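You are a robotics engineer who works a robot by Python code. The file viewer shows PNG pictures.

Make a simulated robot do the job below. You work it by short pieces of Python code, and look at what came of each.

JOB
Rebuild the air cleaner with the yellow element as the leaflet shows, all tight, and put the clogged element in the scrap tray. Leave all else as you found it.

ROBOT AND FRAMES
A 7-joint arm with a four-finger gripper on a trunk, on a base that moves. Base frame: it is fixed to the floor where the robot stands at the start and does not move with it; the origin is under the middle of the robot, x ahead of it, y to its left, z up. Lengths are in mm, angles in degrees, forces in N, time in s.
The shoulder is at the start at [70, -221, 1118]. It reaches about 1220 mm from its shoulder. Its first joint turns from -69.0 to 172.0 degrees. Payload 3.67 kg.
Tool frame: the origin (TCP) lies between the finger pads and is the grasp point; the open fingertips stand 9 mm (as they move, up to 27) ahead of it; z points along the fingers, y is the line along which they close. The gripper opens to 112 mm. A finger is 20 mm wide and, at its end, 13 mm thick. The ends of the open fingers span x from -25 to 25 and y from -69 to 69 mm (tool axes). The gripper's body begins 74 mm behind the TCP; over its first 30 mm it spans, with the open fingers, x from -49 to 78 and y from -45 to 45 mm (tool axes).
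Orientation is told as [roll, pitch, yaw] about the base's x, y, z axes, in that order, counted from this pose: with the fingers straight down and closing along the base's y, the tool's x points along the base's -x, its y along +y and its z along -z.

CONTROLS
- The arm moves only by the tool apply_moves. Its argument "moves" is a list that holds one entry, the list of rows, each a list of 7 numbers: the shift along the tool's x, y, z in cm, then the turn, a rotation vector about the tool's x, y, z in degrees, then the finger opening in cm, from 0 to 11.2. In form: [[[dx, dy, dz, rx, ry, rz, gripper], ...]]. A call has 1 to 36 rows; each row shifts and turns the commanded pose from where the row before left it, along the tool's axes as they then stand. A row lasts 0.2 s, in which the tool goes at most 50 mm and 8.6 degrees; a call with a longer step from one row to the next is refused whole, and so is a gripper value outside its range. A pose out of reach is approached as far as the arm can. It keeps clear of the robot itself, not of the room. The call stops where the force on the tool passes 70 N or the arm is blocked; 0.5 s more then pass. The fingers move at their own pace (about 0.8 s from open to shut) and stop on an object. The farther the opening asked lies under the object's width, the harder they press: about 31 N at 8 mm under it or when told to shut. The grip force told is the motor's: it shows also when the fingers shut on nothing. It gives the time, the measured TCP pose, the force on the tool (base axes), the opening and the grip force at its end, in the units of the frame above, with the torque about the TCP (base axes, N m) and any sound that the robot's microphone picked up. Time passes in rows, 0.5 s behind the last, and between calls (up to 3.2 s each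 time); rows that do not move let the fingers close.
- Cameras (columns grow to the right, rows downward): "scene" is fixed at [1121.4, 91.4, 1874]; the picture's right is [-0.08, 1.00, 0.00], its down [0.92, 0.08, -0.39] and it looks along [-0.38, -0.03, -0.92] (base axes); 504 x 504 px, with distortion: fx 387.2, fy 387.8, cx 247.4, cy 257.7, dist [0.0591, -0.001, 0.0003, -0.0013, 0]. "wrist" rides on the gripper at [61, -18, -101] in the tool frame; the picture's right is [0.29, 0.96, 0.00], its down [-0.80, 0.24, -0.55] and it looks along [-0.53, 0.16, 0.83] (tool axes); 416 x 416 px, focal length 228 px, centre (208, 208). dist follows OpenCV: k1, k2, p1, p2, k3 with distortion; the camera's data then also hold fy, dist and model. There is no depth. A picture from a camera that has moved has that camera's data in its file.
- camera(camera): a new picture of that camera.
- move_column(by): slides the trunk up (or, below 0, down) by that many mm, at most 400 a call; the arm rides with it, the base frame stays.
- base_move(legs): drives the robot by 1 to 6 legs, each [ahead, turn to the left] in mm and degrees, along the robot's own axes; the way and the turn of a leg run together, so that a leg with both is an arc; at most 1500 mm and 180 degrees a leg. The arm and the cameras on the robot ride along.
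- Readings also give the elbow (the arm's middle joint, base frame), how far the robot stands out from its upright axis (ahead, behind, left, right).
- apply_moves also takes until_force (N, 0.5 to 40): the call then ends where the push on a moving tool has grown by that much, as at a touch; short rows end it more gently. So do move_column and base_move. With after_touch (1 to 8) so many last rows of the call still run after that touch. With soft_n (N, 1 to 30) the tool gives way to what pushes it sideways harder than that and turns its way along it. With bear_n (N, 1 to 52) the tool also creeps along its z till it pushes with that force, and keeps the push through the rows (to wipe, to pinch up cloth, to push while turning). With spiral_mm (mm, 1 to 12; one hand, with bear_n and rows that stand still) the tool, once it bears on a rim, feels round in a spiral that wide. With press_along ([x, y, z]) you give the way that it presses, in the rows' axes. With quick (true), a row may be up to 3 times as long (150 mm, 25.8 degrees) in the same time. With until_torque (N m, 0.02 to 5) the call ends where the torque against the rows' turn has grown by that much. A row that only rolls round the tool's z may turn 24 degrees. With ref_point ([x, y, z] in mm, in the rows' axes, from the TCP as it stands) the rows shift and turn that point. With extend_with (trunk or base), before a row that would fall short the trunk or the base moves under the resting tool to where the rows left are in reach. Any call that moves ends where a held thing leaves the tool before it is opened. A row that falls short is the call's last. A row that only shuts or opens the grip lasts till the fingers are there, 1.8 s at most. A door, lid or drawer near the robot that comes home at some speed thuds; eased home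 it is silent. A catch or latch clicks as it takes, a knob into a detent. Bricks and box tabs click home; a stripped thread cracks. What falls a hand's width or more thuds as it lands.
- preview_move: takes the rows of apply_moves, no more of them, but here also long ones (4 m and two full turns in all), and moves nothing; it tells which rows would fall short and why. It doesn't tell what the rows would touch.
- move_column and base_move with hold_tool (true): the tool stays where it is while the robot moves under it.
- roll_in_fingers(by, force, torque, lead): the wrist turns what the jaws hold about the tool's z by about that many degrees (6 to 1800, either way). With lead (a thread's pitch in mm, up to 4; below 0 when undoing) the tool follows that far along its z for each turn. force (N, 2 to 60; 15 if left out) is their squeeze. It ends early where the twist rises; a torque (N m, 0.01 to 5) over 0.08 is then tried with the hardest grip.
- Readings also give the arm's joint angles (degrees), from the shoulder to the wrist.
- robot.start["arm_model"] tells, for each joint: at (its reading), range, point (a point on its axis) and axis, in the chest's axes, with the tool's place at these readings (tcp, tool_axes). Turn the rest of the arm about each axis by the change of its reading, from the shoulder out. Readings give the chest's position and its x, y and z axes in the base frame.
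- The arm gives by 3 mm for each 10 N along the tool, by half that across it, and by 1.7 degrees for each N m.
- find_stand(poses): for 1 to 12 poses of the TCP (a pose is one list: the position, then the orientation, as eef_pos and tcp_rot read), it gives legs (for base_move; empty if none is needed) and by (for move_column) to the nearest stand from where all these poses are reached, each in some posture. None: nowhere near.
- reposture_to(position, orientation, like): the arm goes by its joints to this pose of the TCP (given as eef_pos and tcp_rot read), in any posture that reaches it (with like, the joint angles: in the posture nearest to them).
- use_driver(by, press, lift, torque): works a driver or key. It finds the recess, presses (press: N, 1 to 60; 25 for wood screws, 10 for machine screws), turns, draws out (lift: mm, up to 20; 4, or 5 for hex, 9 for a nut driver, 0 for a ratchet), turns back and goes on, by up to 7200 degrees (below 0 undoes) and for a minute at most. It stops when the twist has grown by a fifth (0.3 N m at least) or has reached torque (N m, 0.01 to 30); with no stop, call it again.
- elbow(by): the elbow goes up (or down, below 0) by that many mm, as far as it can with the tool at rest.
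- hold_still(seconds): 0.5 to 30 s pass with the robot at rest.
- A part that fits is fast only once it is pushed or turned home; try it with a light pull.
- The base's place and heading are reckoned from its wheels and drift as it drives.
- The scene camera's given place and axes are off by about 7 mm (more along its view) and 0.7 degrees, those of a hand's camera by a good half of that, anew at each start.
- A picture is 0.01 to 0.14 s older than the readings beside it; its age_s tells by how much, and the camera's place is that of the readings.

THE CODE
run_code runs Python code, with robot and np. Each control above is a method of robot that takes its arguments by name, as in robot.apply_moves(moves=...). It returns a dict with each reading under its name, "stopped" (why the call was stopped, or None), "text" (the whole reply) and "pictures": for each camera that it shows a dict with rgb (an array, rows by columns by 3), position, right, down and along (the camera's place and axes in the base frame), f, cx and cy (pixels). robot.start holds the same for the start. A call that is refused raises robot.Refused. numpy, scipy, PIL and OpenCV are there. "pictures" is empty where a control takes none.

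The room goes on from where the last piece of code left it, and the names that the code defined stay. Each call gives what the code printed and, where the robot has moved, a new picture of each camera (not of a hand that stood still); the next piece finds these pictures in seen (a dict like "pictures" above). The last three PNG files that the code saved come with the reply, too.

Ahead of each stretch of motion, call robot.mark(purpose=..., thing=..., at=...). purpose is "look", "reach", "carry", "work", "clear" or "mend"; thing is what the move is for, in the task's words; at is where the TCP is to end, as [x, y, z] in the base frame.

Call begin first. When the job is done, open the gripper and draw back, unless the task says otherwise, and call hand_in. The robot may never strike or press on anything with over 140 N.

Request:
begin()

```text
The code runs in /workdir/runs/start0.
time: 0.0
eef_pos: [664.9, -311.9, 1204.6]
tcp_rot: [0.0, 0.0, 0.0]
wrist_force: [0.8, -0.4, -0.6]
ft_torque: [0.0, 0.0, -0.02]
opening: 111.8
grasp_force: 0.1
joint angles: [166.6, 3.2, -7.2, 103.8, -1.7, -62.5, -7.0]
elbow: [225.3, -252.8, 1614.7]
trunk travel left (down, up): [-566.0, 274.0]
robot x, y, heading: [-1.5, -1.7, -0.0]
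stands out: [720.0, 280.0, 300.0, 389.0]
chest position: [0.4, 0.2, 1118.5]
chest axes: [[1.0, 0.0, -0.0001], [0.0, 1.0, 0.0003], [0.0001, -0.0003, 1.0]]
at 0 s; pictures: scene, wrist
```

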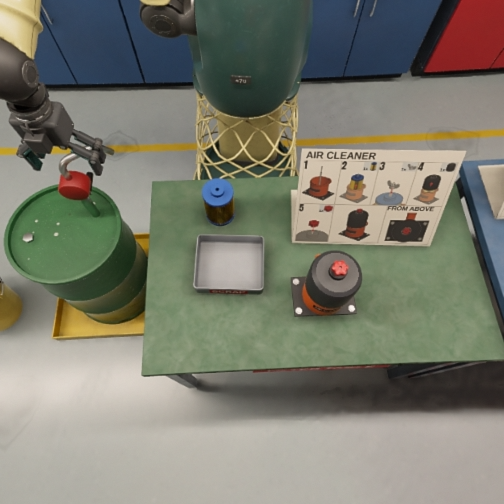

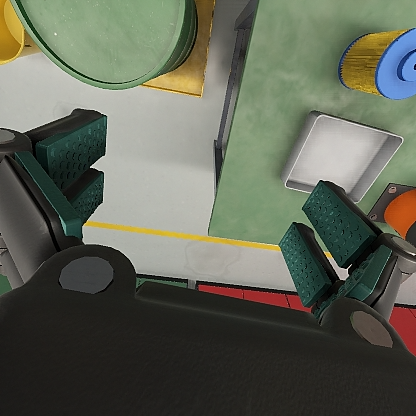

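```python
from PIL import Image
import cv2
print(robot.start.keys())
for k,v in robot.start.items():
    if k not in('pictures','text'): print(k,v)
P=robot.start['pictures']
for c in P:
    print(c,{k:v for k,v in P[c].items() if k!='rgb'})
def crop(im,box,s,name):
    Image.fromarray(np.asarray(im).astype(np.uint8)).crop(box).resize((int((box[2]-box[0])*s),int((box[3]-box[1])*s)),Image.LANCZOS).save(name)
ims=[robot.camera(camera='scene')['pictures']['scene']['rgb'].astype(float) for i in range(6)]
S0=np.mean(ims,0)
crop(S0,(280,140,475,255),6,'a.png')
crop(S0,(180,170,380,330),6,'b.png')
```

```text
dict_keys(['stopped', 'text', 'time', 'eef_pos', 'tcp_rot', 'wrist_force', 'ft_torque', 'opening', 'grasp_force', 'joint angles', 'elbow', 'trunk travel left (down, up)', 'robot x, y, heading', 'stands out', 'chest position', 'chest axes', 'pictures', 'arm_model'])
stopped None
time 0.0
eef_pos [664.9, -311.9, 1204.6]
tcp_rot [0.0, 0.0, 0.0]
wrist_force [0.8, -0.4, -0.6]
ft_torque [0.0, 0.0, -0.02]
opening 111.8
grasp_force 0.1
joint angles [166.6, 3.2, -7.2, 103.8, -1.7, -62.5, -7.0]
elbow [225.3, -252.8, 1614.7]
trunk travel left (down, up) [-566.0, 274.0]
robot x, y, heading [-1.5, -1.7, -0.0]
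stands out [720.0, 280.0, 300.0, 389.0]
chest position [0.4, 0.2, 1118.5]
chest axes [[1.0, 0.0, -0.0001], [0.0, 1.0, 0.0003], [0.0001, -0.0003, 1.0]]
arm_model {'at': [166.6, 3.24, -7.23, 103.79, -1.66, -62.5, -7.01], 'range': [[-66.0, 170.0], [-23.0, 147.0], [-147.0, 147.0], [2.0, 144.0], [-164.0, 164.0], [-115.0, 115.0], [-172.0, 172.0]], 'point': [[69.8, -135.8, 0.1], [69.8, -221.1, 0.2], [105.9, -229.9, 151.7], [225.3, -254.9, 496.6], [377.2, -274.7, 458.1], [664.6, -310.2, 307.5], [664.6, -310.2, 252.5]], 'axis': [[0.0, -1.0, 0.0003], [0.9728, -0.0001, -0.2316], [0.2313, -0.0562, 0.9713], [0.1353, 0.9905, 0.0251], [0.8805, -0.1086, -0.4614], [-0.1221, -0.9925, 0.0006], [0.0002, -0.0007, -1.0]], 'slides': [False, False, False, False, False, False, False], 'tcp': [664.6, -310.3, 86.0], 'tool_axes': [[-1.0, 0.0001, -0.0002], [0.0001, 1.0, -0.0007], [0.0002, -0.0007, -1.0]]}
scene {'position': array([1121.4,   91.4, 1874. ]), 'right': array([-0.0823,  0.9966,  0.    ]), 'down': array([ 0.9194,  0.0759, -0.386 ]), 'along': array([-0.3847, -0.0318, -0.9225]), 'f': 387.2, 'cx': 247.4, 'cy': 257.7, 'fy': 387.8, 'dist': array([ 0.0591, -0.001 ,  0.0003, -0.0013,  0.    ]), 'model': 'radial', 'age_s': 0.031}
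wrist {'position': array([ 604.9, -329.3, 1304.3]), 'right': array([-2.892e-01,  9.572e-01,  2.000e-04]), 'down': array([0.797 , 0.2405, 0.554 ]), 'along': array([ 0.5304,  0.1603, -0.8325]), 'f': 228.3, 'cx': 208.0, 'cy': 208.0, 'age_s': 0.054}
at 0 s; pictures: a.png, b.png
```

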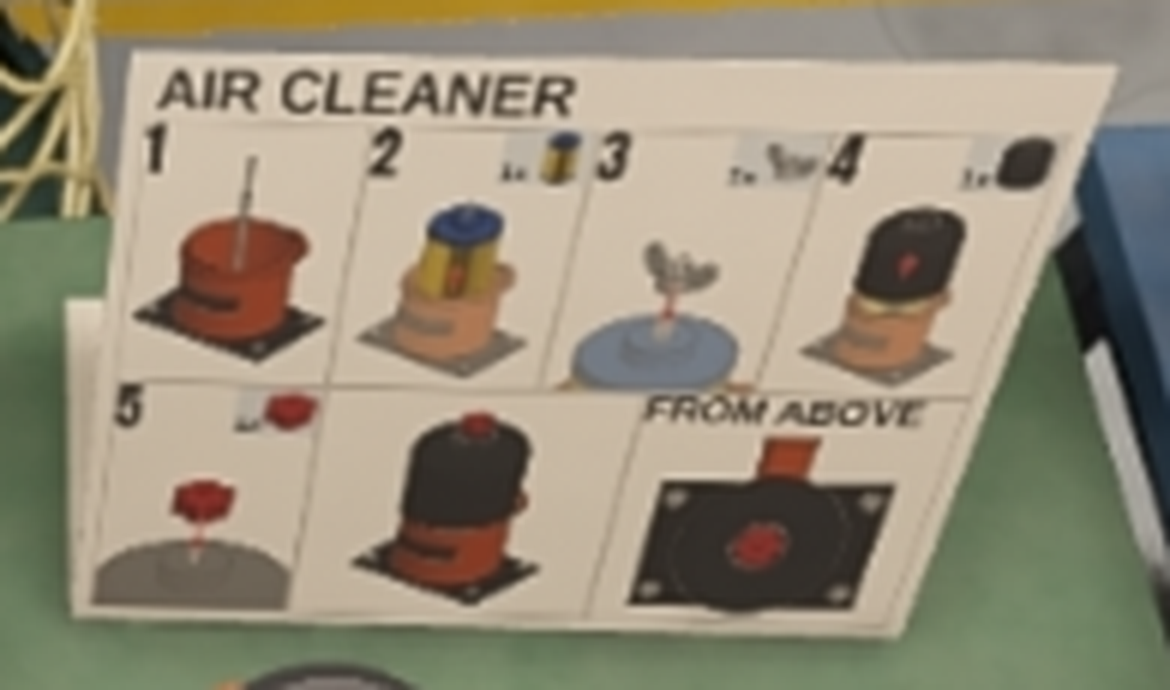

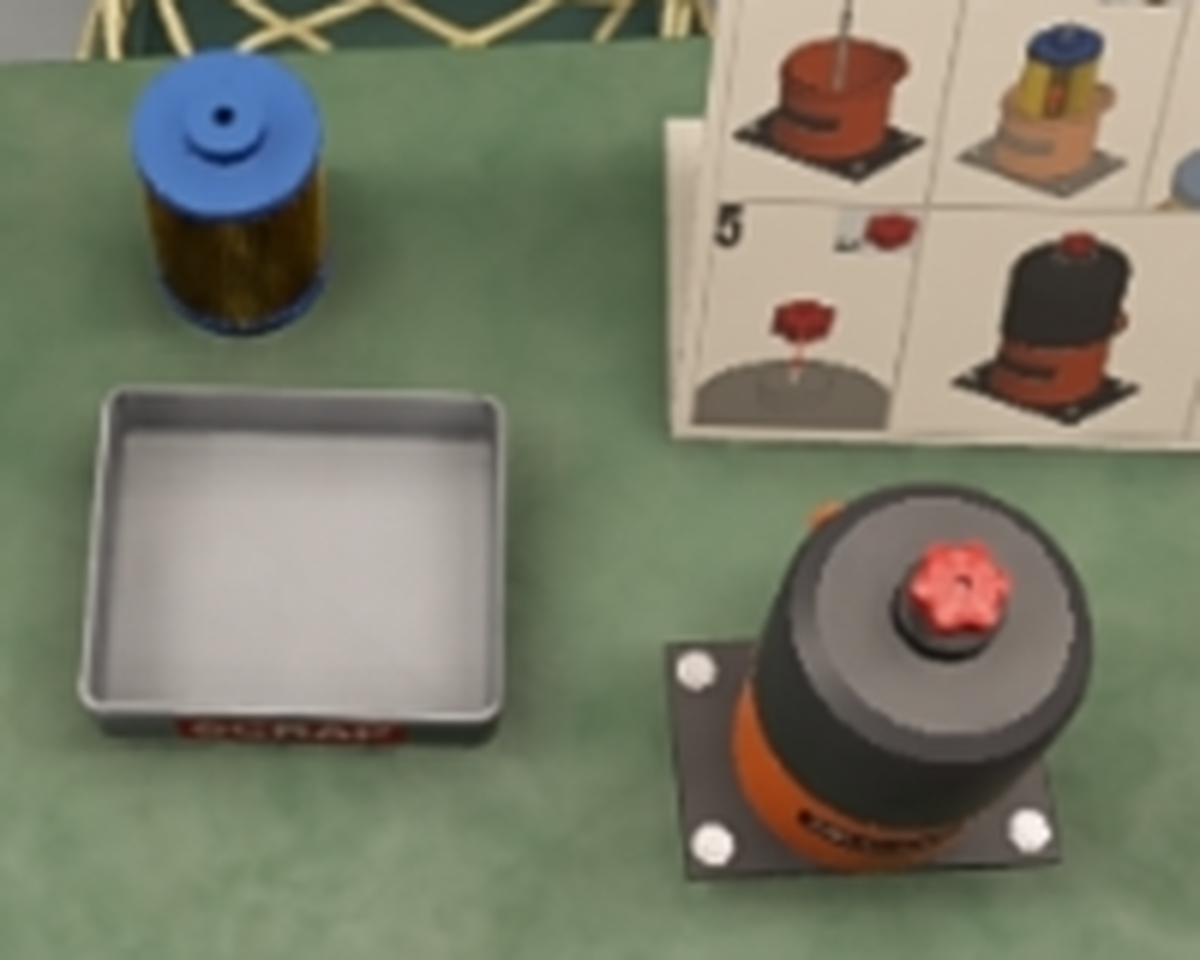

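```python
from scipy.spatial.transform import Rotation as Rot
def ray(c,u,v):
    if 'dist' in c:
        K=np.array([[c['f'],0,c['cx']],[0,c.get('fy',c['f']),c['cy']],[0,0,1.]])
        x,y=cv2.undistortPoints(np.array([[[u,v]]],float),K,np.array(c['dist'],float))[0,0]
    else:
        x=(u-c['cx'])/c['f'];y=(v-c['cy'])/c['f']
    d=x*np.array(c['right'])+y*np.array(c['down'])+np.array(c['along'])
    return np.array(c['position'],float),d/np.linalg.norm(d)
def onz(c,u,v,z):
    o,d=ray(c,u,v);return o+d*(z-o[2])/d[2]
def tri(*obs):
    A=np.zeros((3,3));b=np.zeros(3);R=[ray(*o) for o in obs]
    for o,d in R:
        M=np.eye(3)-np.outer(d,d);A+=M;b+=M@o
    p=np.linalg.solve(A,b)
    return p.round(1),[round(float(np.linalg.norm(np.cross(p-o,d))),1) for o,d in R]
def proj(c,p):
    p=np.atleast_2d(np.array(p,float))-c['position']
    X=p@c['right'];Y=p@c['down'];Z=p@c['along'];x=X/Z;y=Y/Z
    if 'dist' in c:
        k1,k2,p1,p2,k3=c['dist'];r2=x*x+y*y;k=1+k1*r2+k2*r2**2+k3*r2**3
        x,y=x*k+2*p1*x*y+p2*(r2+2*x*x),y*k+p1*(r2+2*y*y)+2*p2*x*y
    return np.c_[c['f']*x+c['cx'],c.get('fy',c['f'])*y+c['cy']]
def avg(cam,n=5):
    L=[robot.camera(camera=cam)['pictures'][cam] for i in range(n)]
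    c=dict(L[-1]);c['rgb']=np.mean([l['rgb'] for l in L],0);return c
SC=dict(P['scene']);SC['rgb']=S0
W0=avg('wrist')
crop(W0['rgb'],(256,10,416,260),5,'a.png')
crop(S0,(130,130,504,400),3,'b.png')
```

```text
at 0 s; pictures: a.png, b.png
```

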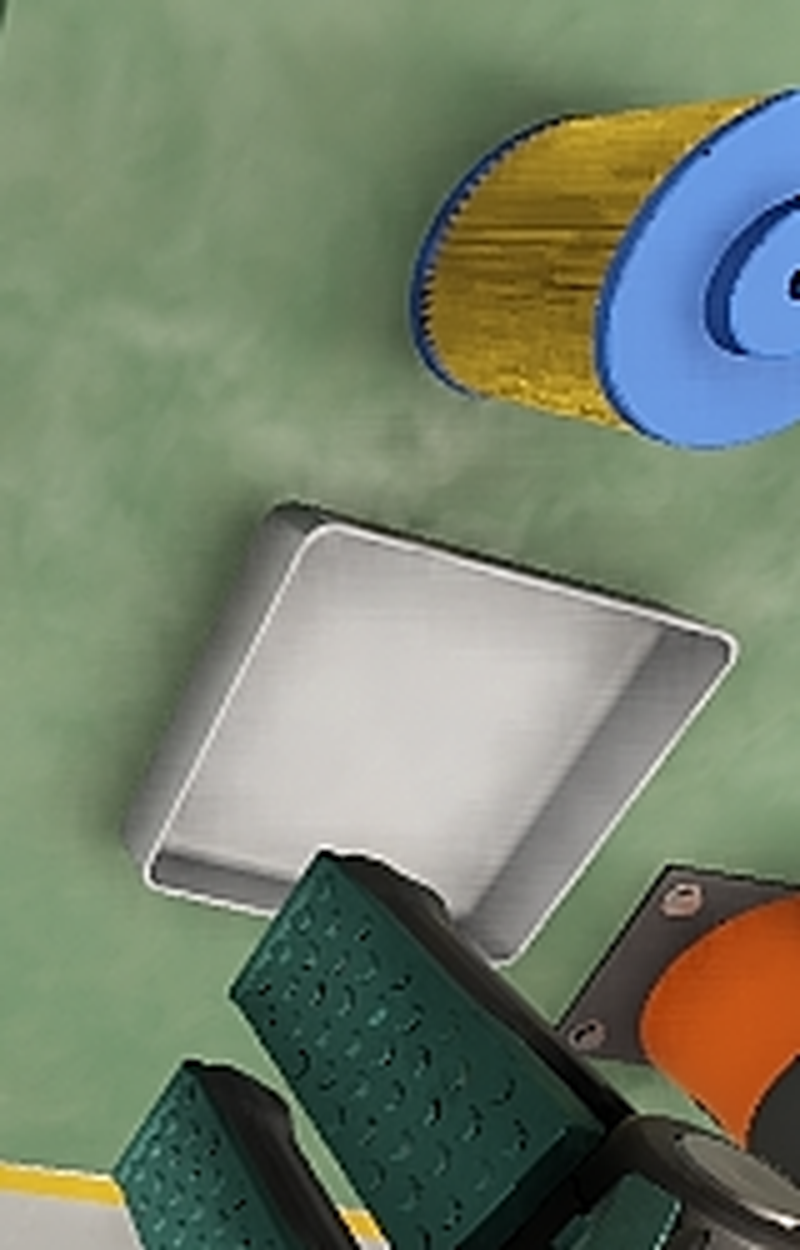

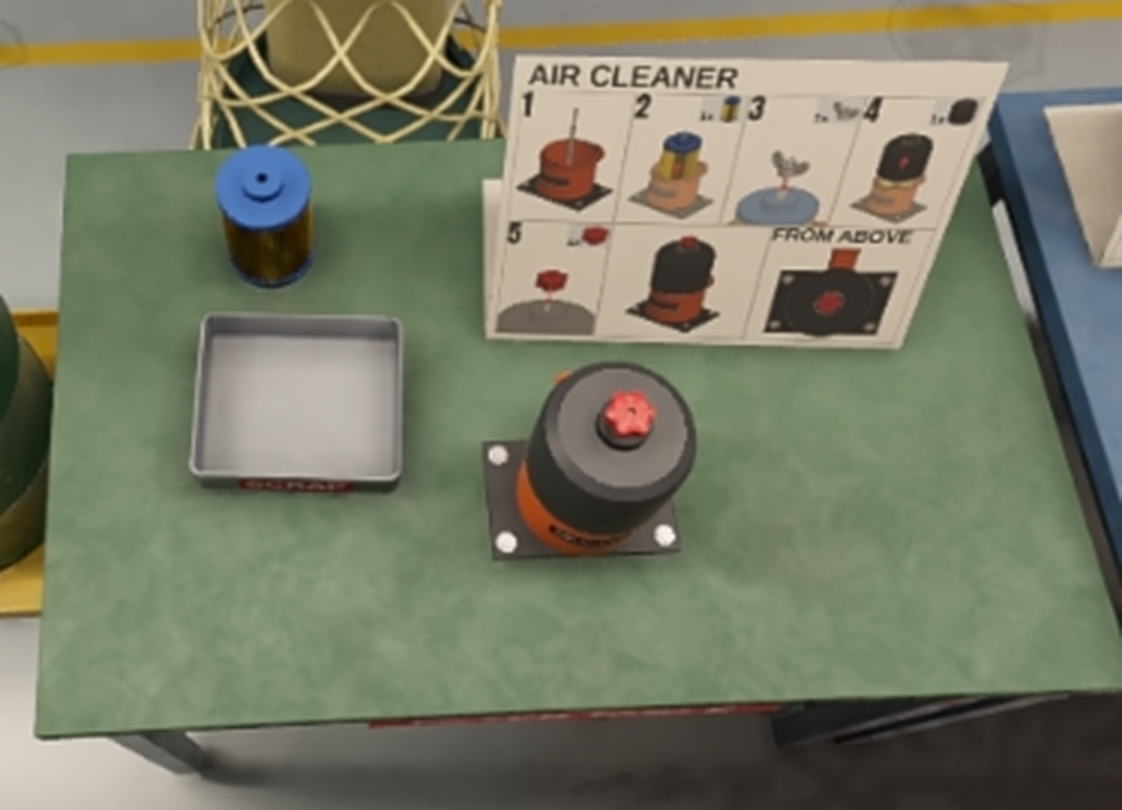

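```python
def px(box,s,x,y): return (box[0]+x/s-0.5,box[1]+y/s-0.5)
w=lambda x,y:(W0,*px((256,10),5,x,y))
s=lambda x,y:(SC,*px((180,170),6,x,y))
s3=lambda x,y:(SC,*px((130,130),3,x,y))
print('bolt1',tri(w(682,897),s(695,668)))
print('bolt2',tri(w(587,1033),s(712,843)))
print('plate corner',tri(w(668,866),s(665,645)))
print('tray rim',tri(w(322,527),s(113,392)),tri(w(735,642),s(500,400)),tri(w(150,882),s(88,708)),tri(w(505,965),s(496,714)))
print('el hole',tri(w(803,282),s(224,116)))
print('table corner',tri((W0,208.5,235.5),s3(35,735)))
for z in (820,850,900):
    print(z,[onz(*s3(*p),z).round() for p in [(67,155),(35,735),(1122,688),(487,338),(900,348),(483,180)]])
```

```text
bolt1 (array([736.3, 199.3, 796.8]), [2.7, 2.7])
bolt2 (array([822.5, 210.7, 795.8]), [2.0, 2.0])
plate corner (array([724.5, 184.4, 792.8]), [3.0, 3.0])
tray rim (array([631.4, -95.8, 841.8]), [1.7, 1.7]) (array([620.2,  93.9, 837.5]), [3.9, 3.9]) (array([791.8, -85.8, 837.6]), [0.2, 0.2]) (array([781.4, 102.8, 836.8]), [3.1, 3.1])
el hole (array([528.6, -46.5, 931.3]), [4.1, 4.1])
table corner (array([1028.4, -200.7,  786.8]), [0.9, 0.9])
820 [array([ 443., -271.,  820.]), array([1032., -193.,  820.]), array([910., 742., 820.]), array([621., 184., 820.]), array([599., 589., 820.]), array([437., 172., 820.])]
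850 [array([ 463., -260.,  850.]), array([1034., -185.,  850.]), array([916., 724., 850.]), array([635., 181., 850.]), array([613., 574., 850.]), array([456., 170., 850.])]
900 [array([ 495., -243.,  900.]), array([1038., -171.,  900.]), array([926., 693., 900.]), array([659., 177., 900.]), array([638., 551., 900.]), array([489., 166., 900.])]
at 0 s; pictures: none, as the robot has not moved
```

```python
zt=787
b=[onz(*s(*p),796) for p in [(695,668),(712,843),(1029,830)]];print(np.round(b,1));C=(b[0]+b[2])/2;print(C)
print([onz(*s(*p),792).round() for p in [(665,645),(688,879),(1061,861)]])
def onaxis(c,u,v,xy):
    o,d=ray(c,u,v);t=(np.array(xy[:2])-o[:2])@d[:2]/(d[:2]@d[:2]);return (o+t*d).round(1),round(t,1)
print('knob top',onaxis(*s(962,583),C))
print('cover top',onaxis(*s(947,615),C))
print('table',[onz(*s3(*p),zt).round() for p in [(67,155),(35,735),(1122,688),(985,160)]])
print('leaf base',[onz(*s3(*p),zt).round() for p in [(487,338),(900,348),(483,180)]])
for z in (950,1000,1030,1060): print(z,[onz(*s3(*p),z).round() for p in [(516,57),(1008,64)]])
# sizes
for z in (1000,1020):
  print('knob',onz(*s(911,587),z),onz(*s(1012,585),z))
  print('cover',onz(*s(785,620),z-40),onz(*s(1092,620),z-40))
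  print('boss',onz(*s(893,610),z-20),onz(*s(1003,610),z-20))
print('el',onz(*s(133,130),915),onz(*s(322,130),915),onz(*s(185,118),930),onz(*s(264,118),930))
print('elbase',onz(*s(158,270),790),onz(*s(328,270),790),onz(*s(243,338),787))
crop(S0,(300,240,375,320),14,'a.png')
```

```text
[[733.7 200.9 796. ]
 [820.8 211.9 796. ]
 [801.7 361.4 796. ]]
[767.66467166 281.1545289  796.        ]
[array([721., 186., 792.]), array([838., 202., 792.]), array([814., 377., 792.])]
knob top (array([ 768.3,  282.4, 1015.7]), np.float64(947.5))
cover top (array([769.1, 283.7, 981.9]), np.float64(978.2))
table [array([ 422., -282.,  787.]), array([1029., -202.,  787.]), array([904., 763., 787.]), array([349., 714., 787.])]
leaf base [array([605., 187., 787.]), array([582., 604., 787.]), array([415., 175., 787.])]
950 [array([380., 189., 950.]), array([355., 654., 950.])]
1000 [array([ 420.,  183., 1000.]), array([ 397.,  624., 1000.])]
1030 [array([ 444.,  180., 1030.]), array([ 422.,  605., 1030.])]
1060 [array([ 468.,  177., 1060.]), array([ 446.,  587., 1060.])]
knob [ 765.32412709  265.52158582 1000.        ] [ 761.09649677  305.83359815 1000.        ]
cover [768.25850848 221.03462997 960.        ] [757.59001182 348.43685168 960.        ]
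boss [767.93093759 262.16005939 980.        ] [764.18958355 306.88603286 980.        ]
knob [ 773.4723164   261.53711017 1020.        ] [ 769.3414282   300.92665083 1020.        ]
cover [775.98589341 218.19798598 980.        ] [765.55084307 342.81241291 980.        ]
boss [ 775.83852288  258.33992384 1000.        ] [ 772.18086804  302.06531624 1000.        ]
el [525.33389646 -90.13130907 915.        ] [5.17656514e+02 3.27541540e-01 9.15000000e+02] [525.99064997 -63.59689544 930.        ] [522.82074321 -26.29406535 930.        ]
elbase [532.12678099 -89.79701377 790.        ] [ 5.24601468e+02 -1.27788969e-01  7.90000000e+02] [566.95489108 -40.97482562 787.        ]
at 0 s; pictures: a.png
```

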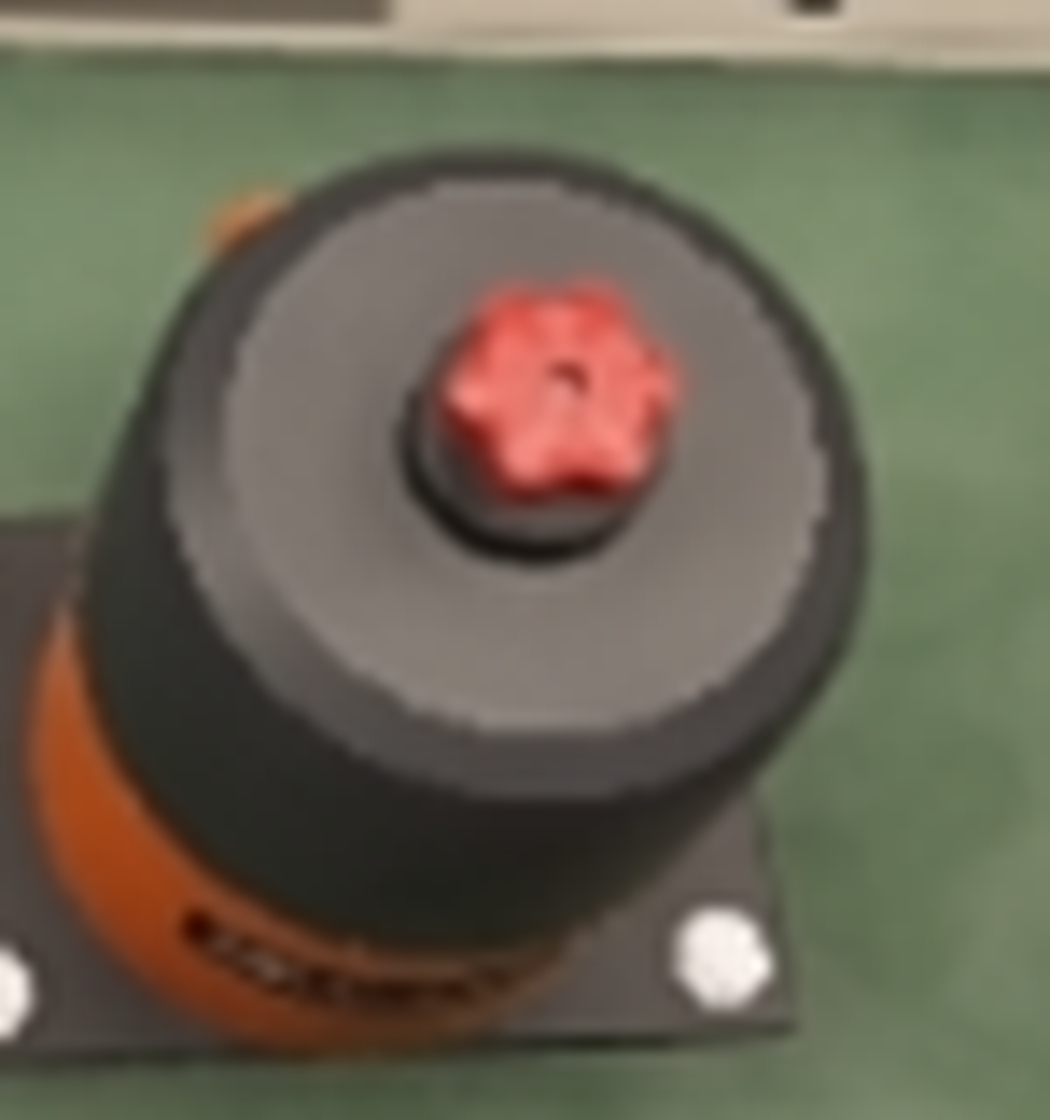

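```python
R0=np.diag([-1.,1,-1])
def Rof(rpy): return Rot.from_euler('xyz',rpy,degrees=True).as_matrix()@R0
class St: pass
st=St(); st.p=np.array(robot.start['eef_pos'],float); st.rpy=np.array([0,0,0.]); st.g=112.; st.last=robot.start
def show(r):
    print({k:r[k] for k in ('stopped','time','eef_pos','tcp_rot','wrist_force','ft_torque','opening','grasp_force','joint angles') if k in r})
    ex=[l for l in r['text'].split('\n') if not any(l.startswith(k) for k in ('time','eef_pos','tcp_rot','wrist_force','ft_torque','opening','grasp_force','joint angles','elbow','trunk travel','robot x','stands out','chest'))]
    if ex: print('   ',ex)
def rows_from(poses,p=None,rpy=None):
    p=st.p if p is None else p; R=Rof(st.rpy if rpy is None else rpy); rows=[]
    for q in poses:
        q=np.array(q,float);R2=Rof(q[3:6])
        rows.append([*map(float,R.T@(q[:3]-p)/10),*map(float,Rot.from_matrix(R.T@R2).as_rotvec(degrees=True)),float(np.clip(q[6]/10,0,11.2))])
        p=q[:3];R=R2
    return [[round(x,5) for x in r] for r in rows]
def plan(wps,v=45,w=8,blend=40,ease=True):
    # wps: list of [x,y,z,r,p,yaw,g]; rounded corners, eased ends
    Q=[np.r_[st.p,st.rpy,st.g]]+[np.array(q,float) for q in wps]
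    pts=[Q[0]]
    for i in range(1,len(Q)-1):
        a,b,c=Q[i-1],Q[i],Q[i+1]
        la=np.linalg.norm((b-a)[:3]);lc=np.linalg.norm((c-b)[:3])
        bl=blend[i-1] if hasattr(blend,'__len__') else blend
        A=b+(a-b)*min(.5,bl/max(la,1e-6));Cc=b+(c-b)*min(.5,bl/max(lc,1e-6))
        for t in np.linspace(0,1,15): pts.append((1-t)**2*A+2*t*(1-t)*b+t*t*Cc)
    pts.append(Q[-1]);pts=np.array(pts);d=np.diff(pts,axis=0)
    cost=np.maximum(np.linalg.norm(d[:,:3],axis=1)/v,np.linalg.norm(d[:,3:6],axis=1)/w)+1e-6
    S=np.r_[0,np.cumsum(cost)];L=S[-1]
    n=1
    while True:
        sp=np.array([min(1,(i+1)/3 if ease else 1,(n-i)/3 if ease else 1) for i in range(n)])
        if sp.sum()>=L-1e-4: break
        n+=1
    ss=np.cumsum(sp)/sp.sum()*L
    return np.array([[np.interp(x,S,pts[:,k]) for k in range(7)] for x in ss])
def run(poses,quiet=False,**kw):
    r=robot.apply_moves(moves=[rows_from(poses)],**kw)
    q=np.array(poses[-1],float);st.p=q[:3].copy();st.rpy=q[3:6].copy();st.g=q[6];st.last=r
    if not quiet or r['stopped']: show(r)
    return r
def go(*wps,v=45,w=8,blend=40,ease=True,quiet=False,**kw): return run(plan(wps,v,w,blend,ease),quiet=quiet,**kw)
shots={}
def snap(name,n=4):
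    c=avg('wrist',n);c['tcp']=np.array(st.last['eef_pos']);c['rpy']=np.array(st.last['tcp_rot']);c['open']=st.last['opening'];shots[name]=c;return c
print(robot.preview_move(moves=[rows_from([[742,140,1150,0,0,27,80],[768,282,1100,0,0,35,70],[768,282,1020,0,0,35,70],[768,282,1220,0,0,35,70],[768,282,950,0,0,35,70],[900,100,950,0,0,35,70],[900,100,815,0,0,35,70],[528,-46,930,0,0,35,70],[528,-46,1200,0,0,35,70]])])['text'])
robot.mark(purpose='reach',thing='red knob',at=[768,282,1025])
r=go([745,160,1135,0,0,28,80])
c=snap('k1');crop(c['rgb'],(0,0,416,416),2.5,'a.png')
```

```text
every row is in reach
{'stopped': None, 'time': 3.4, 'eef_pos': [746.1, 160.5, 1136.3], 'tcp_rot': [-0.3, -0.1, 28.0], 'wrist_force': [0.1, 0.3, -0.2], 'ft_torque': [0.02, 0.0, -0.02], 'opening': 79.5, 'grasp_force': 0.2, 'joint angles': [147.3, -13.0, 29.3, 80.4, -6.6, -65.2, 6.1]}
    ["joints allow a turn about the tool's z of: [0.0, -210.0]"]
at 3 s; pictures: scene, wrist, a.png
```

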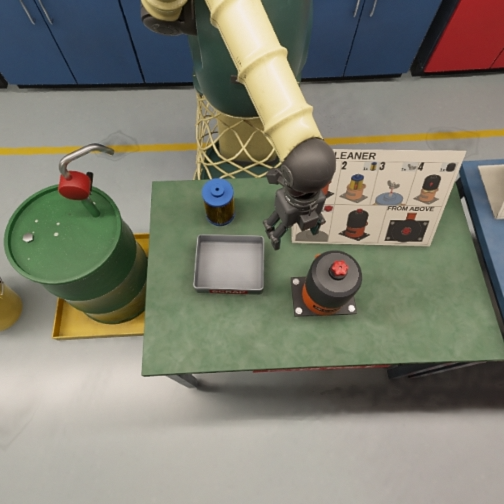

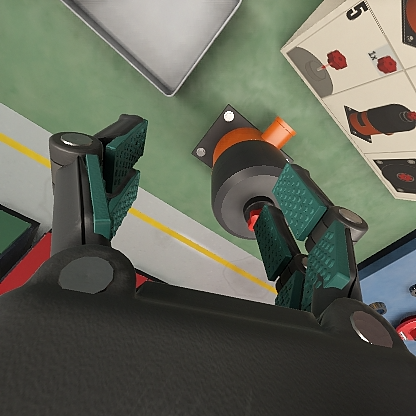

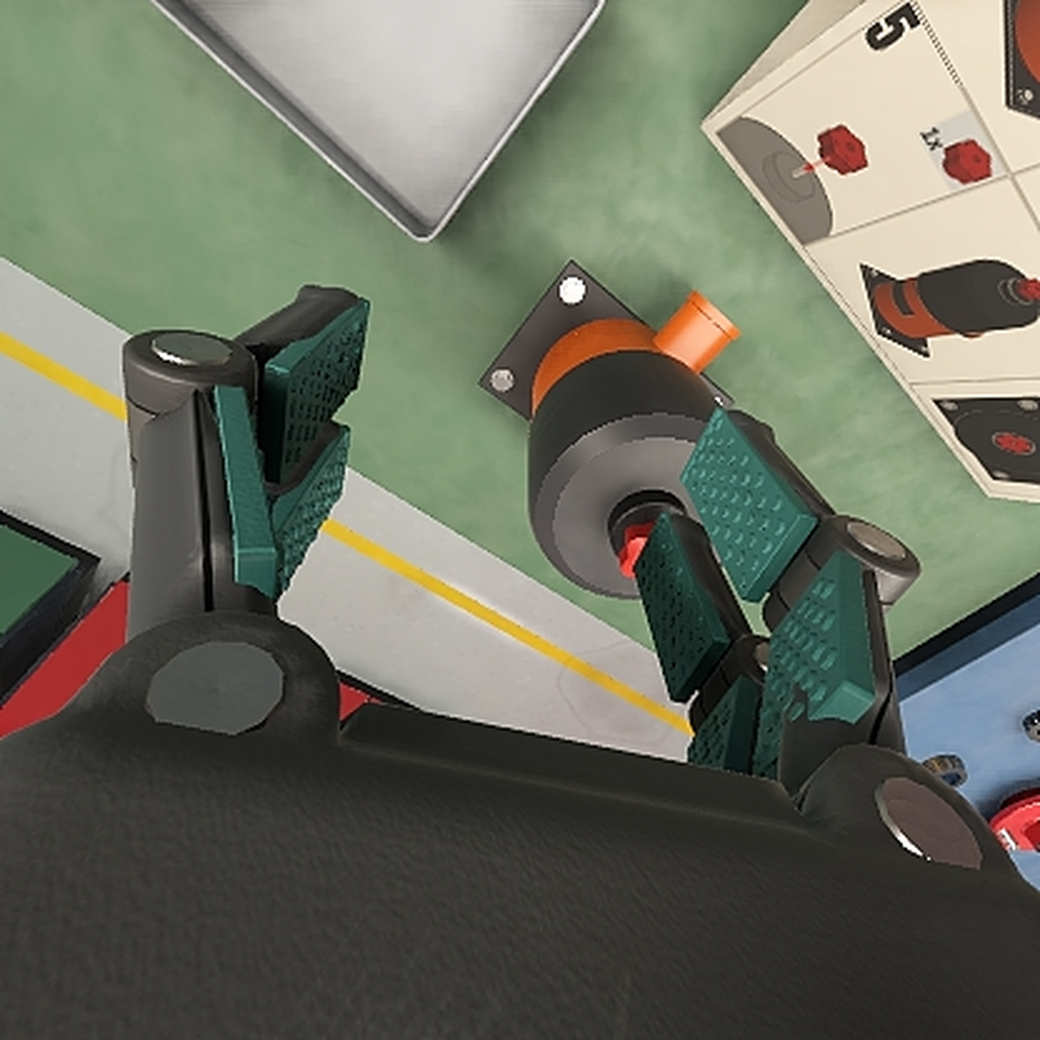

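```python
r=go([762,255,1110,0,0,35,72],[767,281.5,1075,0,0,35,70],blend=20)
print(r['text'])
c=snap('k2');crop(c['rgb'],(0,0,416,416),2.5,'a.png');crop(c['rgb'],(150,130,290,270),7,'b.png')
for sg in (1,-1):
    print(robot.preview_move(moves=[[[0,0,0,0,0,sg*20,7]]*10])['text'])
```

```text
{'stopped': None, 'time': 5.2, 'eef_pos': [767.3, 283.2, 1075.4], 'tcp_rot': [0.2, 0.1, 34.9], 'wrist_force': [0.0, 0.1, -0.4], 'ft_torque': [0.01, 0.02, 0.01], 'opening': 71.0, 'grasp_force': 0.0, 'joint angles': [133.1, -16.7, 41.0, 65.9, -20.6, -69.4, 12.8]}
    ["joints allow a turn about the tool's z of: [0.0, -200.0]"]
time: 5.2
eef_pos: [767.3, 283.2, 1075.4]
tcp_rot: [0.2, 0.1, 34.9]
wrist_force: [0.0, 0.1, -0.4]
ft_torque: [0.01, 0.02, 0.01]
opening: 71.0
grasp_force: 0.0
joint angles: [133.1, -16.7, 41.0, 65.9, -20.6, -69.4, 12.8]
elbow: [448.1, -46.8, 1432.3]
joints allow a turn about the tool's z of: [0.0, -200.0]
trunk travel left (down, up): [-566.0, 274.0]
robot x, y, heading: [-1.5, -1.7, -0.0]
stands out: [832.0, 280.0, 347.0, 305.0]
chest position: [-0.6, -1.1, 1118.9]
chest axes: [[1.0, 0.0, -0.0003], [0.0, 1.0, 0.0003], [0.0003, -0.0003, 1.0]]
would fall short: row 9, 10 (row 9: the arm would meet the robot's body; short by 0.0 mm and 19.0 degrees; another posture of the arm reaches the last pose; with extend_with the robot looks for a place from which the rows are in reach)
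every row is in reach
at 5 s; pictures: scene, wrist, a.png, b.png
```

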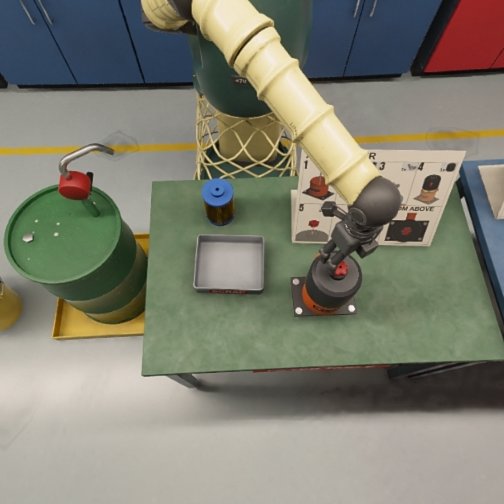

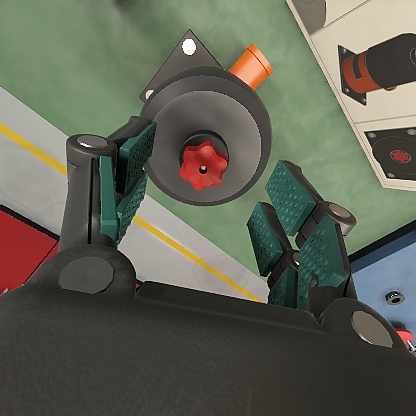

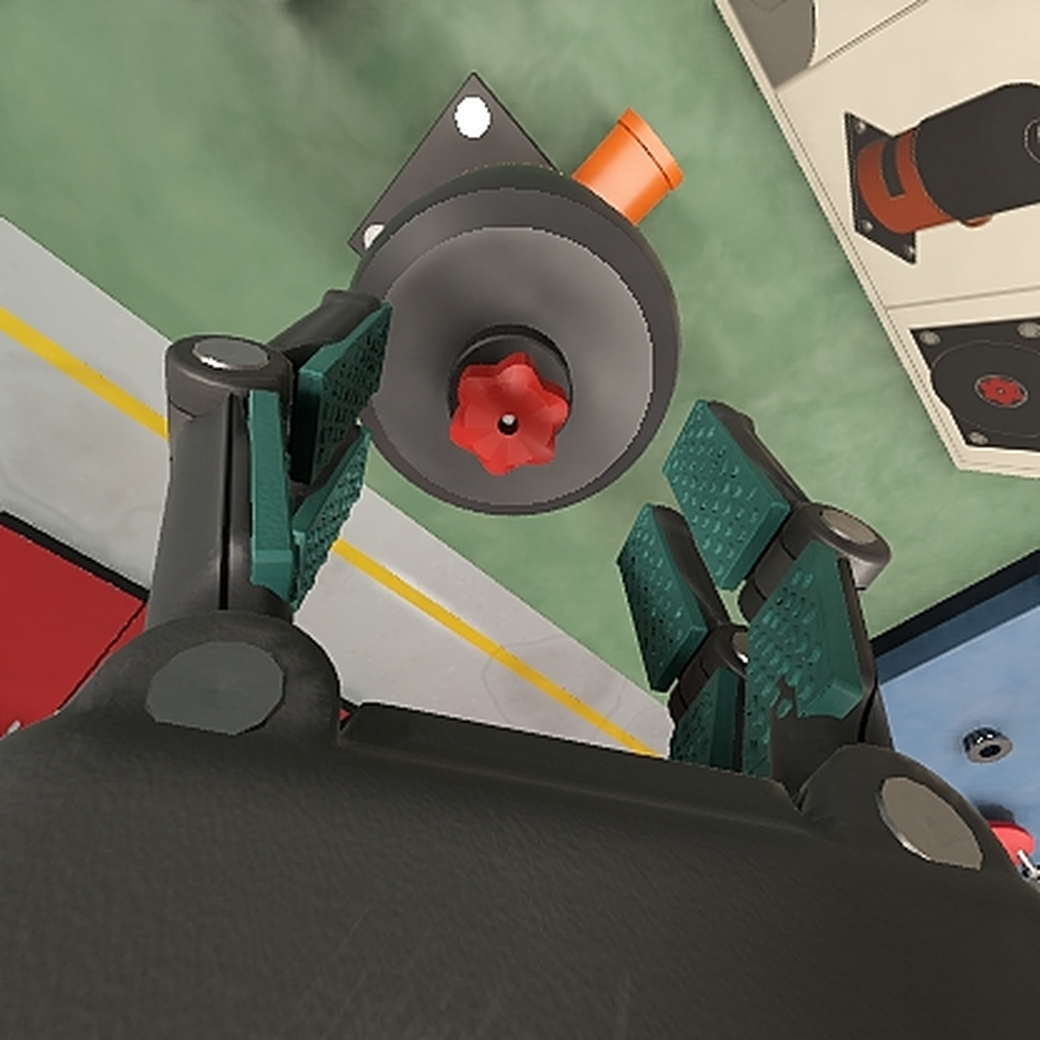

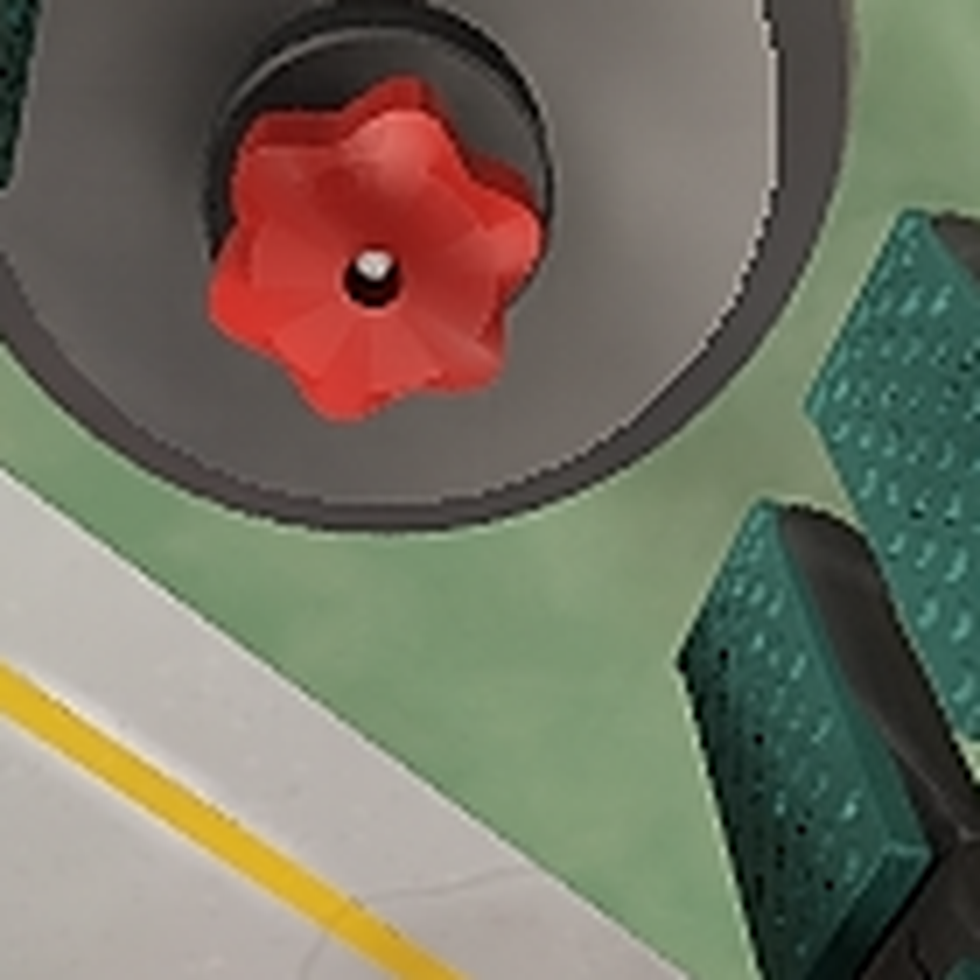

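```python
def toolcam(c):
    R=Rof(c['rpy']);t=dict(c);t['position']=R.T@(c['position']-c['tcp'])
    for k in('right','down','along'): t[k]=R.T@c[k]
    return t
W0['tcp']=np.array(robot.start['eef_pos']);W0['rpy']=np.zeros(3);shots['w0']=W0
for n in shots:
    t=toolcam(shots[n]);print(n,t['position'].round(1),t['right'].round(4),t['down'].round(4),t['along'].round(4),shots[n]['position'])
c=shots['k2']
print(tri((c,*px((150,130),7,373,278)),s(962,583)))
k1=shots['k1']
print('bolt',tri((c,*px((0,0),2.5,472,117)),(k1,*px((0,0),2.5,572,290)),w(682,897)))
print('corner',tri((c,*px((0,0),2.5,473,72)),(k1,*px((0,0),2.5,572,261)),w(668,866)))
crop(c['rgb'],(100,100,180,220),9,'a.png');crop(c['rgb'],(230,145,330,290),8,'b.png');crop(W0['rgb'],(20,90,400,320),3.5,'c.png')
```

```text
k1 [  59.8  -18.6 -100.2] [2.885e-01 9.575e-01 5.000e-04] [-0.797   0.2405 -0.5539] [-0.5306  0.1593  0.8326] [ 701.6  116.4 1236.5]
k2 [  60.6  -20.2 -101.8] [2.861e-01 9.582e-01 2.000e-04] [-0.798   0.2383 -0.5536] [-0.5305  0.1582  0.8328] [ 729.5  231.8 1177.2]
w0 [ 60.  -17.4 -99.7] [ 2.892e-01  9.572e-01 -2.000e-04] [-0.797   0.2405 -0.554 ] [-0.5304  0.1603  0.8325] [ 604.9 -329.3 1304.3]
(array([ 773.2,  280.6, 1028.1]), [1.0, 1.0])
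bolt (array([741.8, 206.4, 787.5]), [0.7, 0.6, 1.2])
corner (array([729.1, 191.7, 783.1]), [0.3, 0.5, 0.2])
at 5 s; pictures: a.png, b.png, c.png
```

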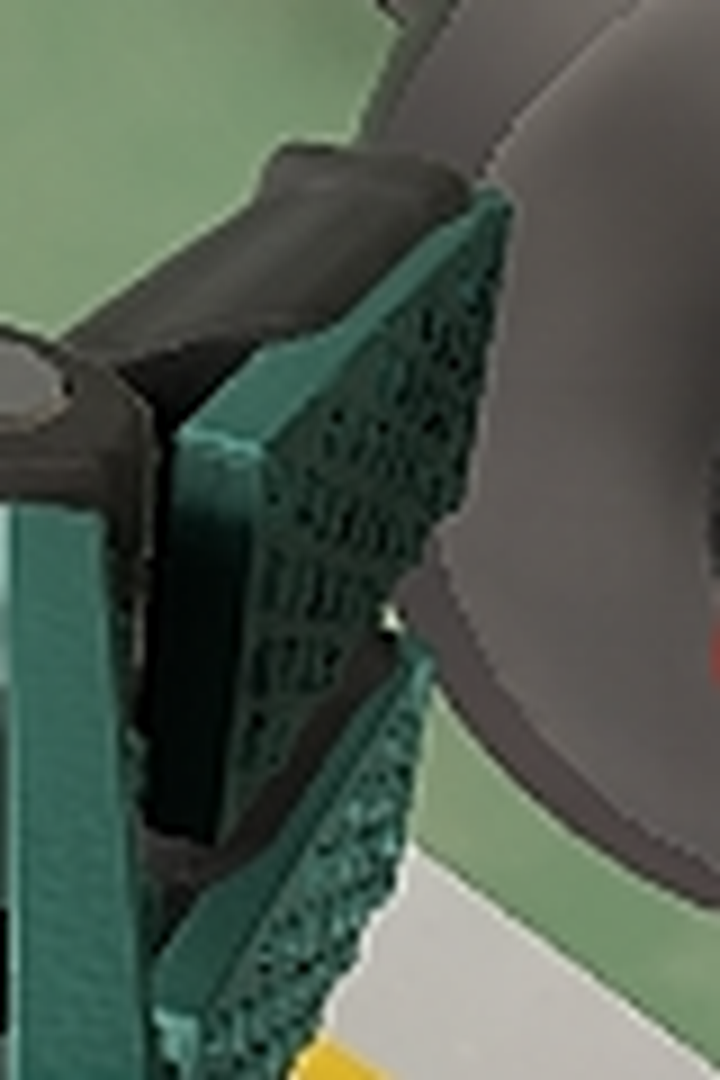

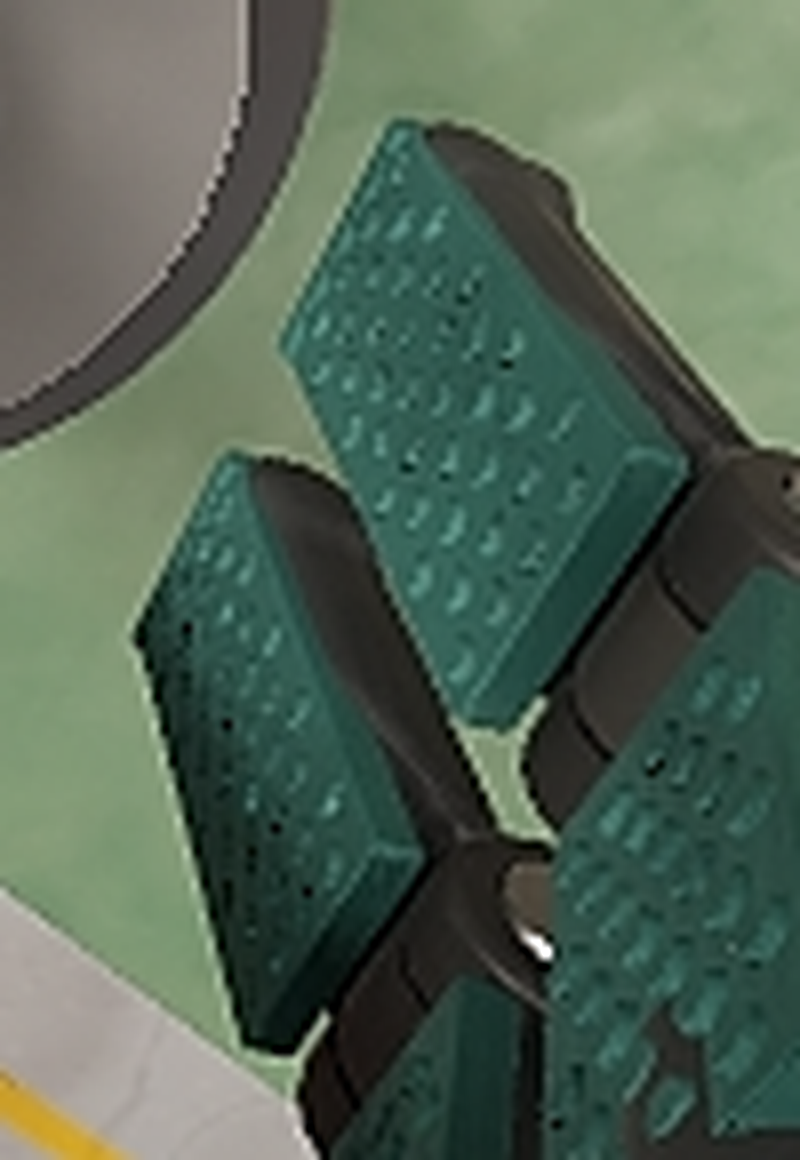

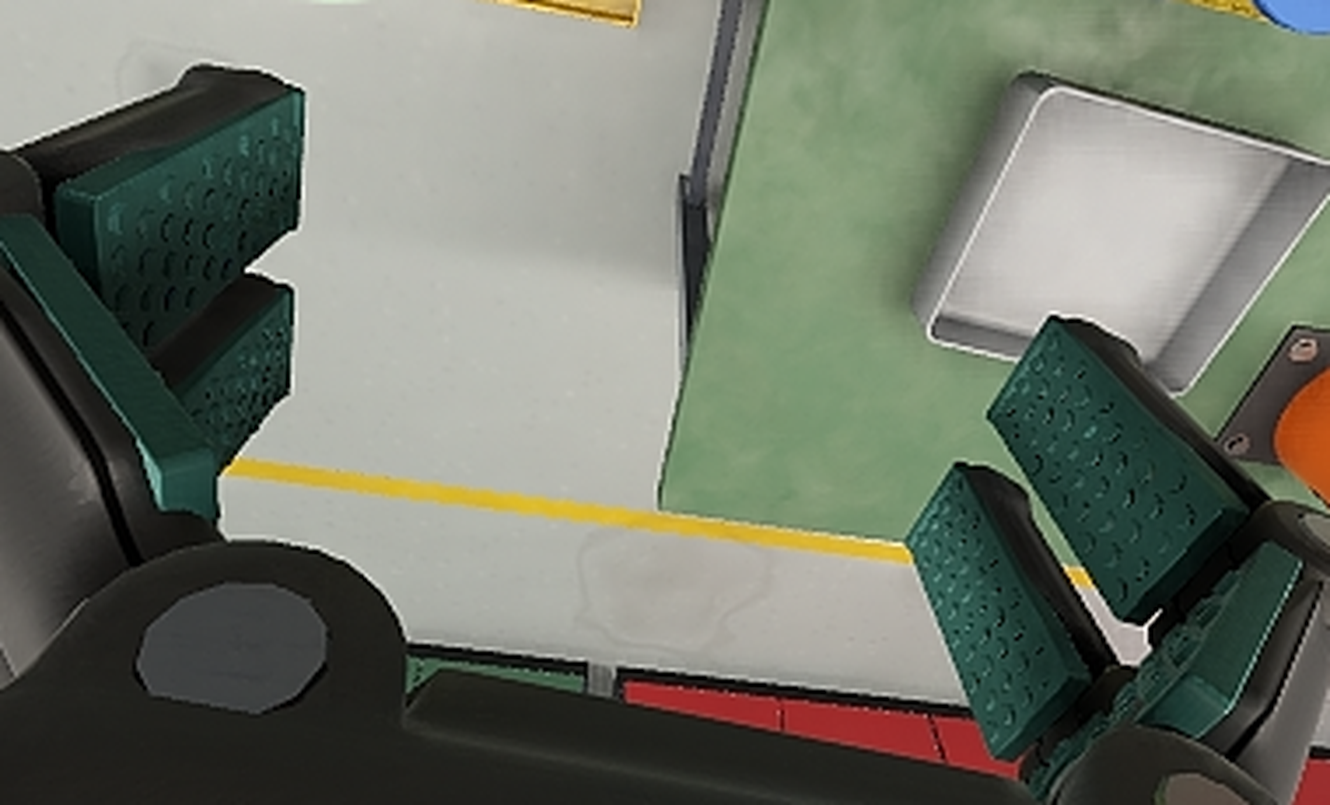

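```python
from scipy.optimize import least_squares
T0=toolcam(W0);Rc0=np.array([T0['right'],T0['down'],T0['along']]).T
u_,_,v_=np.linalg.svd(Rc0);Rc0=u_@v_;pc0=np.array([61,-18,-101.])
def mkcam(pos,Rc): return dict(position=np.array(pos),right=Rc[:,0],down=Rc[:,1],along=Rc[:,2],f=228.3,cx=207.5,cy=207.5)
fo=[]
for (x,sg,uv) in [(25,-1,(512,205)),(5,-1,(468,512)),(-5,-1,(434,657)),(-25,-1,(398,903))]: fo.append((0,x,sg,px((100,100),9,*uv)))
for (x,sg,uv) in [(25,1,(392,121)),(5,1,(279,348)),(-5,1,(224,454)),(-25,1,(132,636))]: fo.append((0,x,sg,px((230,145),8,*uv)))
for (x,sg,uv) in [(25,-1,(305,90)),(5,-1,(298,229)),(-5,-1,(294,288)),(-25,-1,(289,393)),(25,1,(1050,317)),(5,1,(986,416)),(-5,1,(955,464)),(-25,1,(905,542))]: fo.append((1,x,sg,px((20,90),3.5,*uv)))
def fres(p):
    cam=mkcam(pc0+p[:3],Rot.from_rotvec(p[3:6],degrees=True).as_matrix()@Rc0);out=[]
    for k,x,sg,uv in fo:
        xx=np.sign(x)*(p[10] if abs(x)>10 else p[11])
        out+=list((proj(cam,[xx,sg*p[6+k]/2,p[8+k]])[0]-uv)/0.4)
    return np.r_[out,p[:3]/2.5,p[3:6]/.3,(p[6]-70)/1,(p[7]-112)/.7,(p[9]-9)/.7,(p[10]-25)/.7,(p[11]-5)/.7]
f=least_squares(fres,np.r_[np.zeros(6),70,112,22,9,25,5]);print(f.x.round(2),f.fun.round(1));print(np.sqrt(np.diag(np.linalg.inv(f.jac.T@f.jac))).round(2))
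cal=f.x[:6].copy()
```

```text
[-3.8000e-01 -3.0000e-02 -9.0000e-01  1.2000e-01 -1.7000e-01 -1.6000e-01
  7.0310e+01  1.1192e+02  2.2240e+01  9.0700e+00  2.4660e+01  5.1200e+00] [ 1.1  0.2 -1.5  0.1  1.  -0.8 -0.7 -2.   0.1 -0.  -0.7  0.6 -0.4  0.9
 -0.6  1.4  0.3  1.1 -0.2 -0.9  0.2  1.2 -0.4  0.5  0.6 -1.1  0.1 -0.1
  0.8 -1.1 -0.1  0.  -0.2 -0.  -0.4  0.4 -0.6 -0.5  0.3 -0.1  0.1 -0.5
  0.2]
[0.59 0.59 0.92 0.21 0.24 0.11 0.42 0.61 0.74 0.68 0.16 0.09]
at 5 s; pictures: none, as the robot has not moved
```

```python
from scipy.ndimage import map_coordinates,gaussian_filter
def cc(c):
    Rw=np.array([c['right'],c['down'],c['along']]).T;u_,_,v_=np.linalg.svd(Rw);Rw=u_@v_
    R=Rw@Rc0.T;tcp=c['position']-R@pc0
    o=mkcam(tcp+R@(pc0+cal[:3]),R@Rot.from_rotvec(cal[3:6],degrees=True).as_matrix()@Rc0);o['rgb']=c['rgb'];o['tcp']=tcp;o['R']=R
    return o
def TC(c=None):
    o=mkcam(pc0+cal[:3],Rot.from_rotvec(cal[3:6],degrees=True).as_matrix()@Rc0)
    if c is not None:o['rgb']=c['rgb']
    return o
def circ(p,a): return np.c_[p[0]+p[3]*np.cos(a),p[1]+p[3]*np.sin(a),np.full(len(a),p[2])]
def edges(c,p,rng=2.5,n=90,thr=4,arc=None):
    a=np.linspace(0,2*np.pi,n,endpoint=False) if arc is None else np.radians(np.linspace(*arc,n))
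    uv=proj(c,circ(p,a));t=proj(c,circ(p,a+1e-3))-uv;t/=np.linalg.norm(t,axis=1)[:,None];nn=np.c_[t[:,1],-t[:,0]]
    ss=np.arange(-rng-.5,rng+.51,.1);im=gaussian_filter(np.asarray(c['rgb'],float),(.6,.6,0));out=[]
    for i in range(n):
        q=uv[i]+ss[:,None]*nn[i]
        if q.min()<1 or q.max()>im.shape[0]-2: continue
        pr=np.array([map_coordinates(im[...,k],[q[:,1],q[:,0]],order=1) for k in range(3)]).T
        g=np.linalg.norm(pr[10:]-pr[:-10],axis=1);j=g.argmax()
        if g[j]>thr and 0<j<len(g)-1: out.append((a[i],*(uv[i]+ss[j+5]*nn[i]),*nn[i]))
    return np.array(out)
def eres(c,p,E): return ((proj(c,circ(p,E[:,0]))-E[:,1:3])*E[:,3:5]).sum(1)
def fitc(cams,p,fix={},rngs=(4,2.5,1.5),arcs=None):
    p=np.array(p,float)
    for k in fix:p[k]=fix[k]
    fr=[i for i in range(4) if i not in fix]
    for rg in rngs:
        Es=[edges(c,p,rg,arc=None if arcs is None else arcs[i]) for i,c in enumerate(cams)]
        def F(x):
            q=p.copy();q[fr]=x;return np.concatenate([eres(c,q,E) for c,E in zip(cams,Es) if len(E)])
        f=least_squares(F,p[fr],loss='cauchy',f_scale=.4);p[fr]=f.x
    return p.round(2),round(float(np.median(abs(f.fun))),2),len(f.fun)
def over(c,circs,box,sc,name,pts=()):
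    im=np.array(Image.fromarray(np.asarray(c['rgb']).astype(np.uint8)).crop(box).resize((int((box[2]-box[0])*sc),int((box[3]-box[1])*sc)),Image.LANCZOS))
    for p in circs:
        for q in (proj(c,circ(p,np.linspace(0,2*np.pi,60)))+.5-box[:2])*sc: cv2.circle(im,(int(q[0]),int(q[1])),1,(0,255,255),-1)
    for p in pts:
        q=(proj(c,p)[0]+.5-box[:2])*sc;cv2.drawMarker(im,(int(q[0]),int(q[1])),(0,255,0),cv2.MARKER_CROSS,12,1)
    Image.fromarray(im).save(name)
K1,K2=cc(shots['k1']),cc(shots['k2'])
print(K1['tcp'],K2['tcp'])
for z in (975,985,995):
    q=onz(K2,205.5,144,z);print(z,fitc([K2],[*q,50],{2:z},rngs=(8,5,3,1.5)), fitc([SC],[*onz(SC,337,272,z),50],{2:z},rngs=(2,1.5,1)))
p,_,_=fitc([K2],[*onz(K2,205.5,144,980),50],{2:980},rngs=(8,5,3,1.5))
r_=fitc([K1,K2],p);print(r_)
over(K1,[r_[0]],(190,120,330,260),7,'a.png');over(K2,[r_[0]],(130,60,290,220),6,'b.png')
```

```text
[ 747.48762415  160.45326409 1135.50675333] [ 769.03786049  281.45305884 1076.11918414]
975 (array([779.35, 289.2 , 975.  ,  52.44]), 0.22, 87) (array([765.78, 284.11, 975.  ,  52.05]), 0.19, 90)
985 (array([775.17, 284.55, 985.  ,  57.41]), 0.2, 77) (array([769.74, 281.97, 985.  ,  51.47]), 0.19, 90)
995 (array([772.82, 281.83, 995.  ,  54.43]), 0.2, 77) (array([773.69, 279.83, 995.  ,  50.9 ]), 0.19, 90)
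(array([771.82, 281.47, 970.55,  52.33]), 0.53, 85)
at 5 s; pictures: a.png, b.png
```

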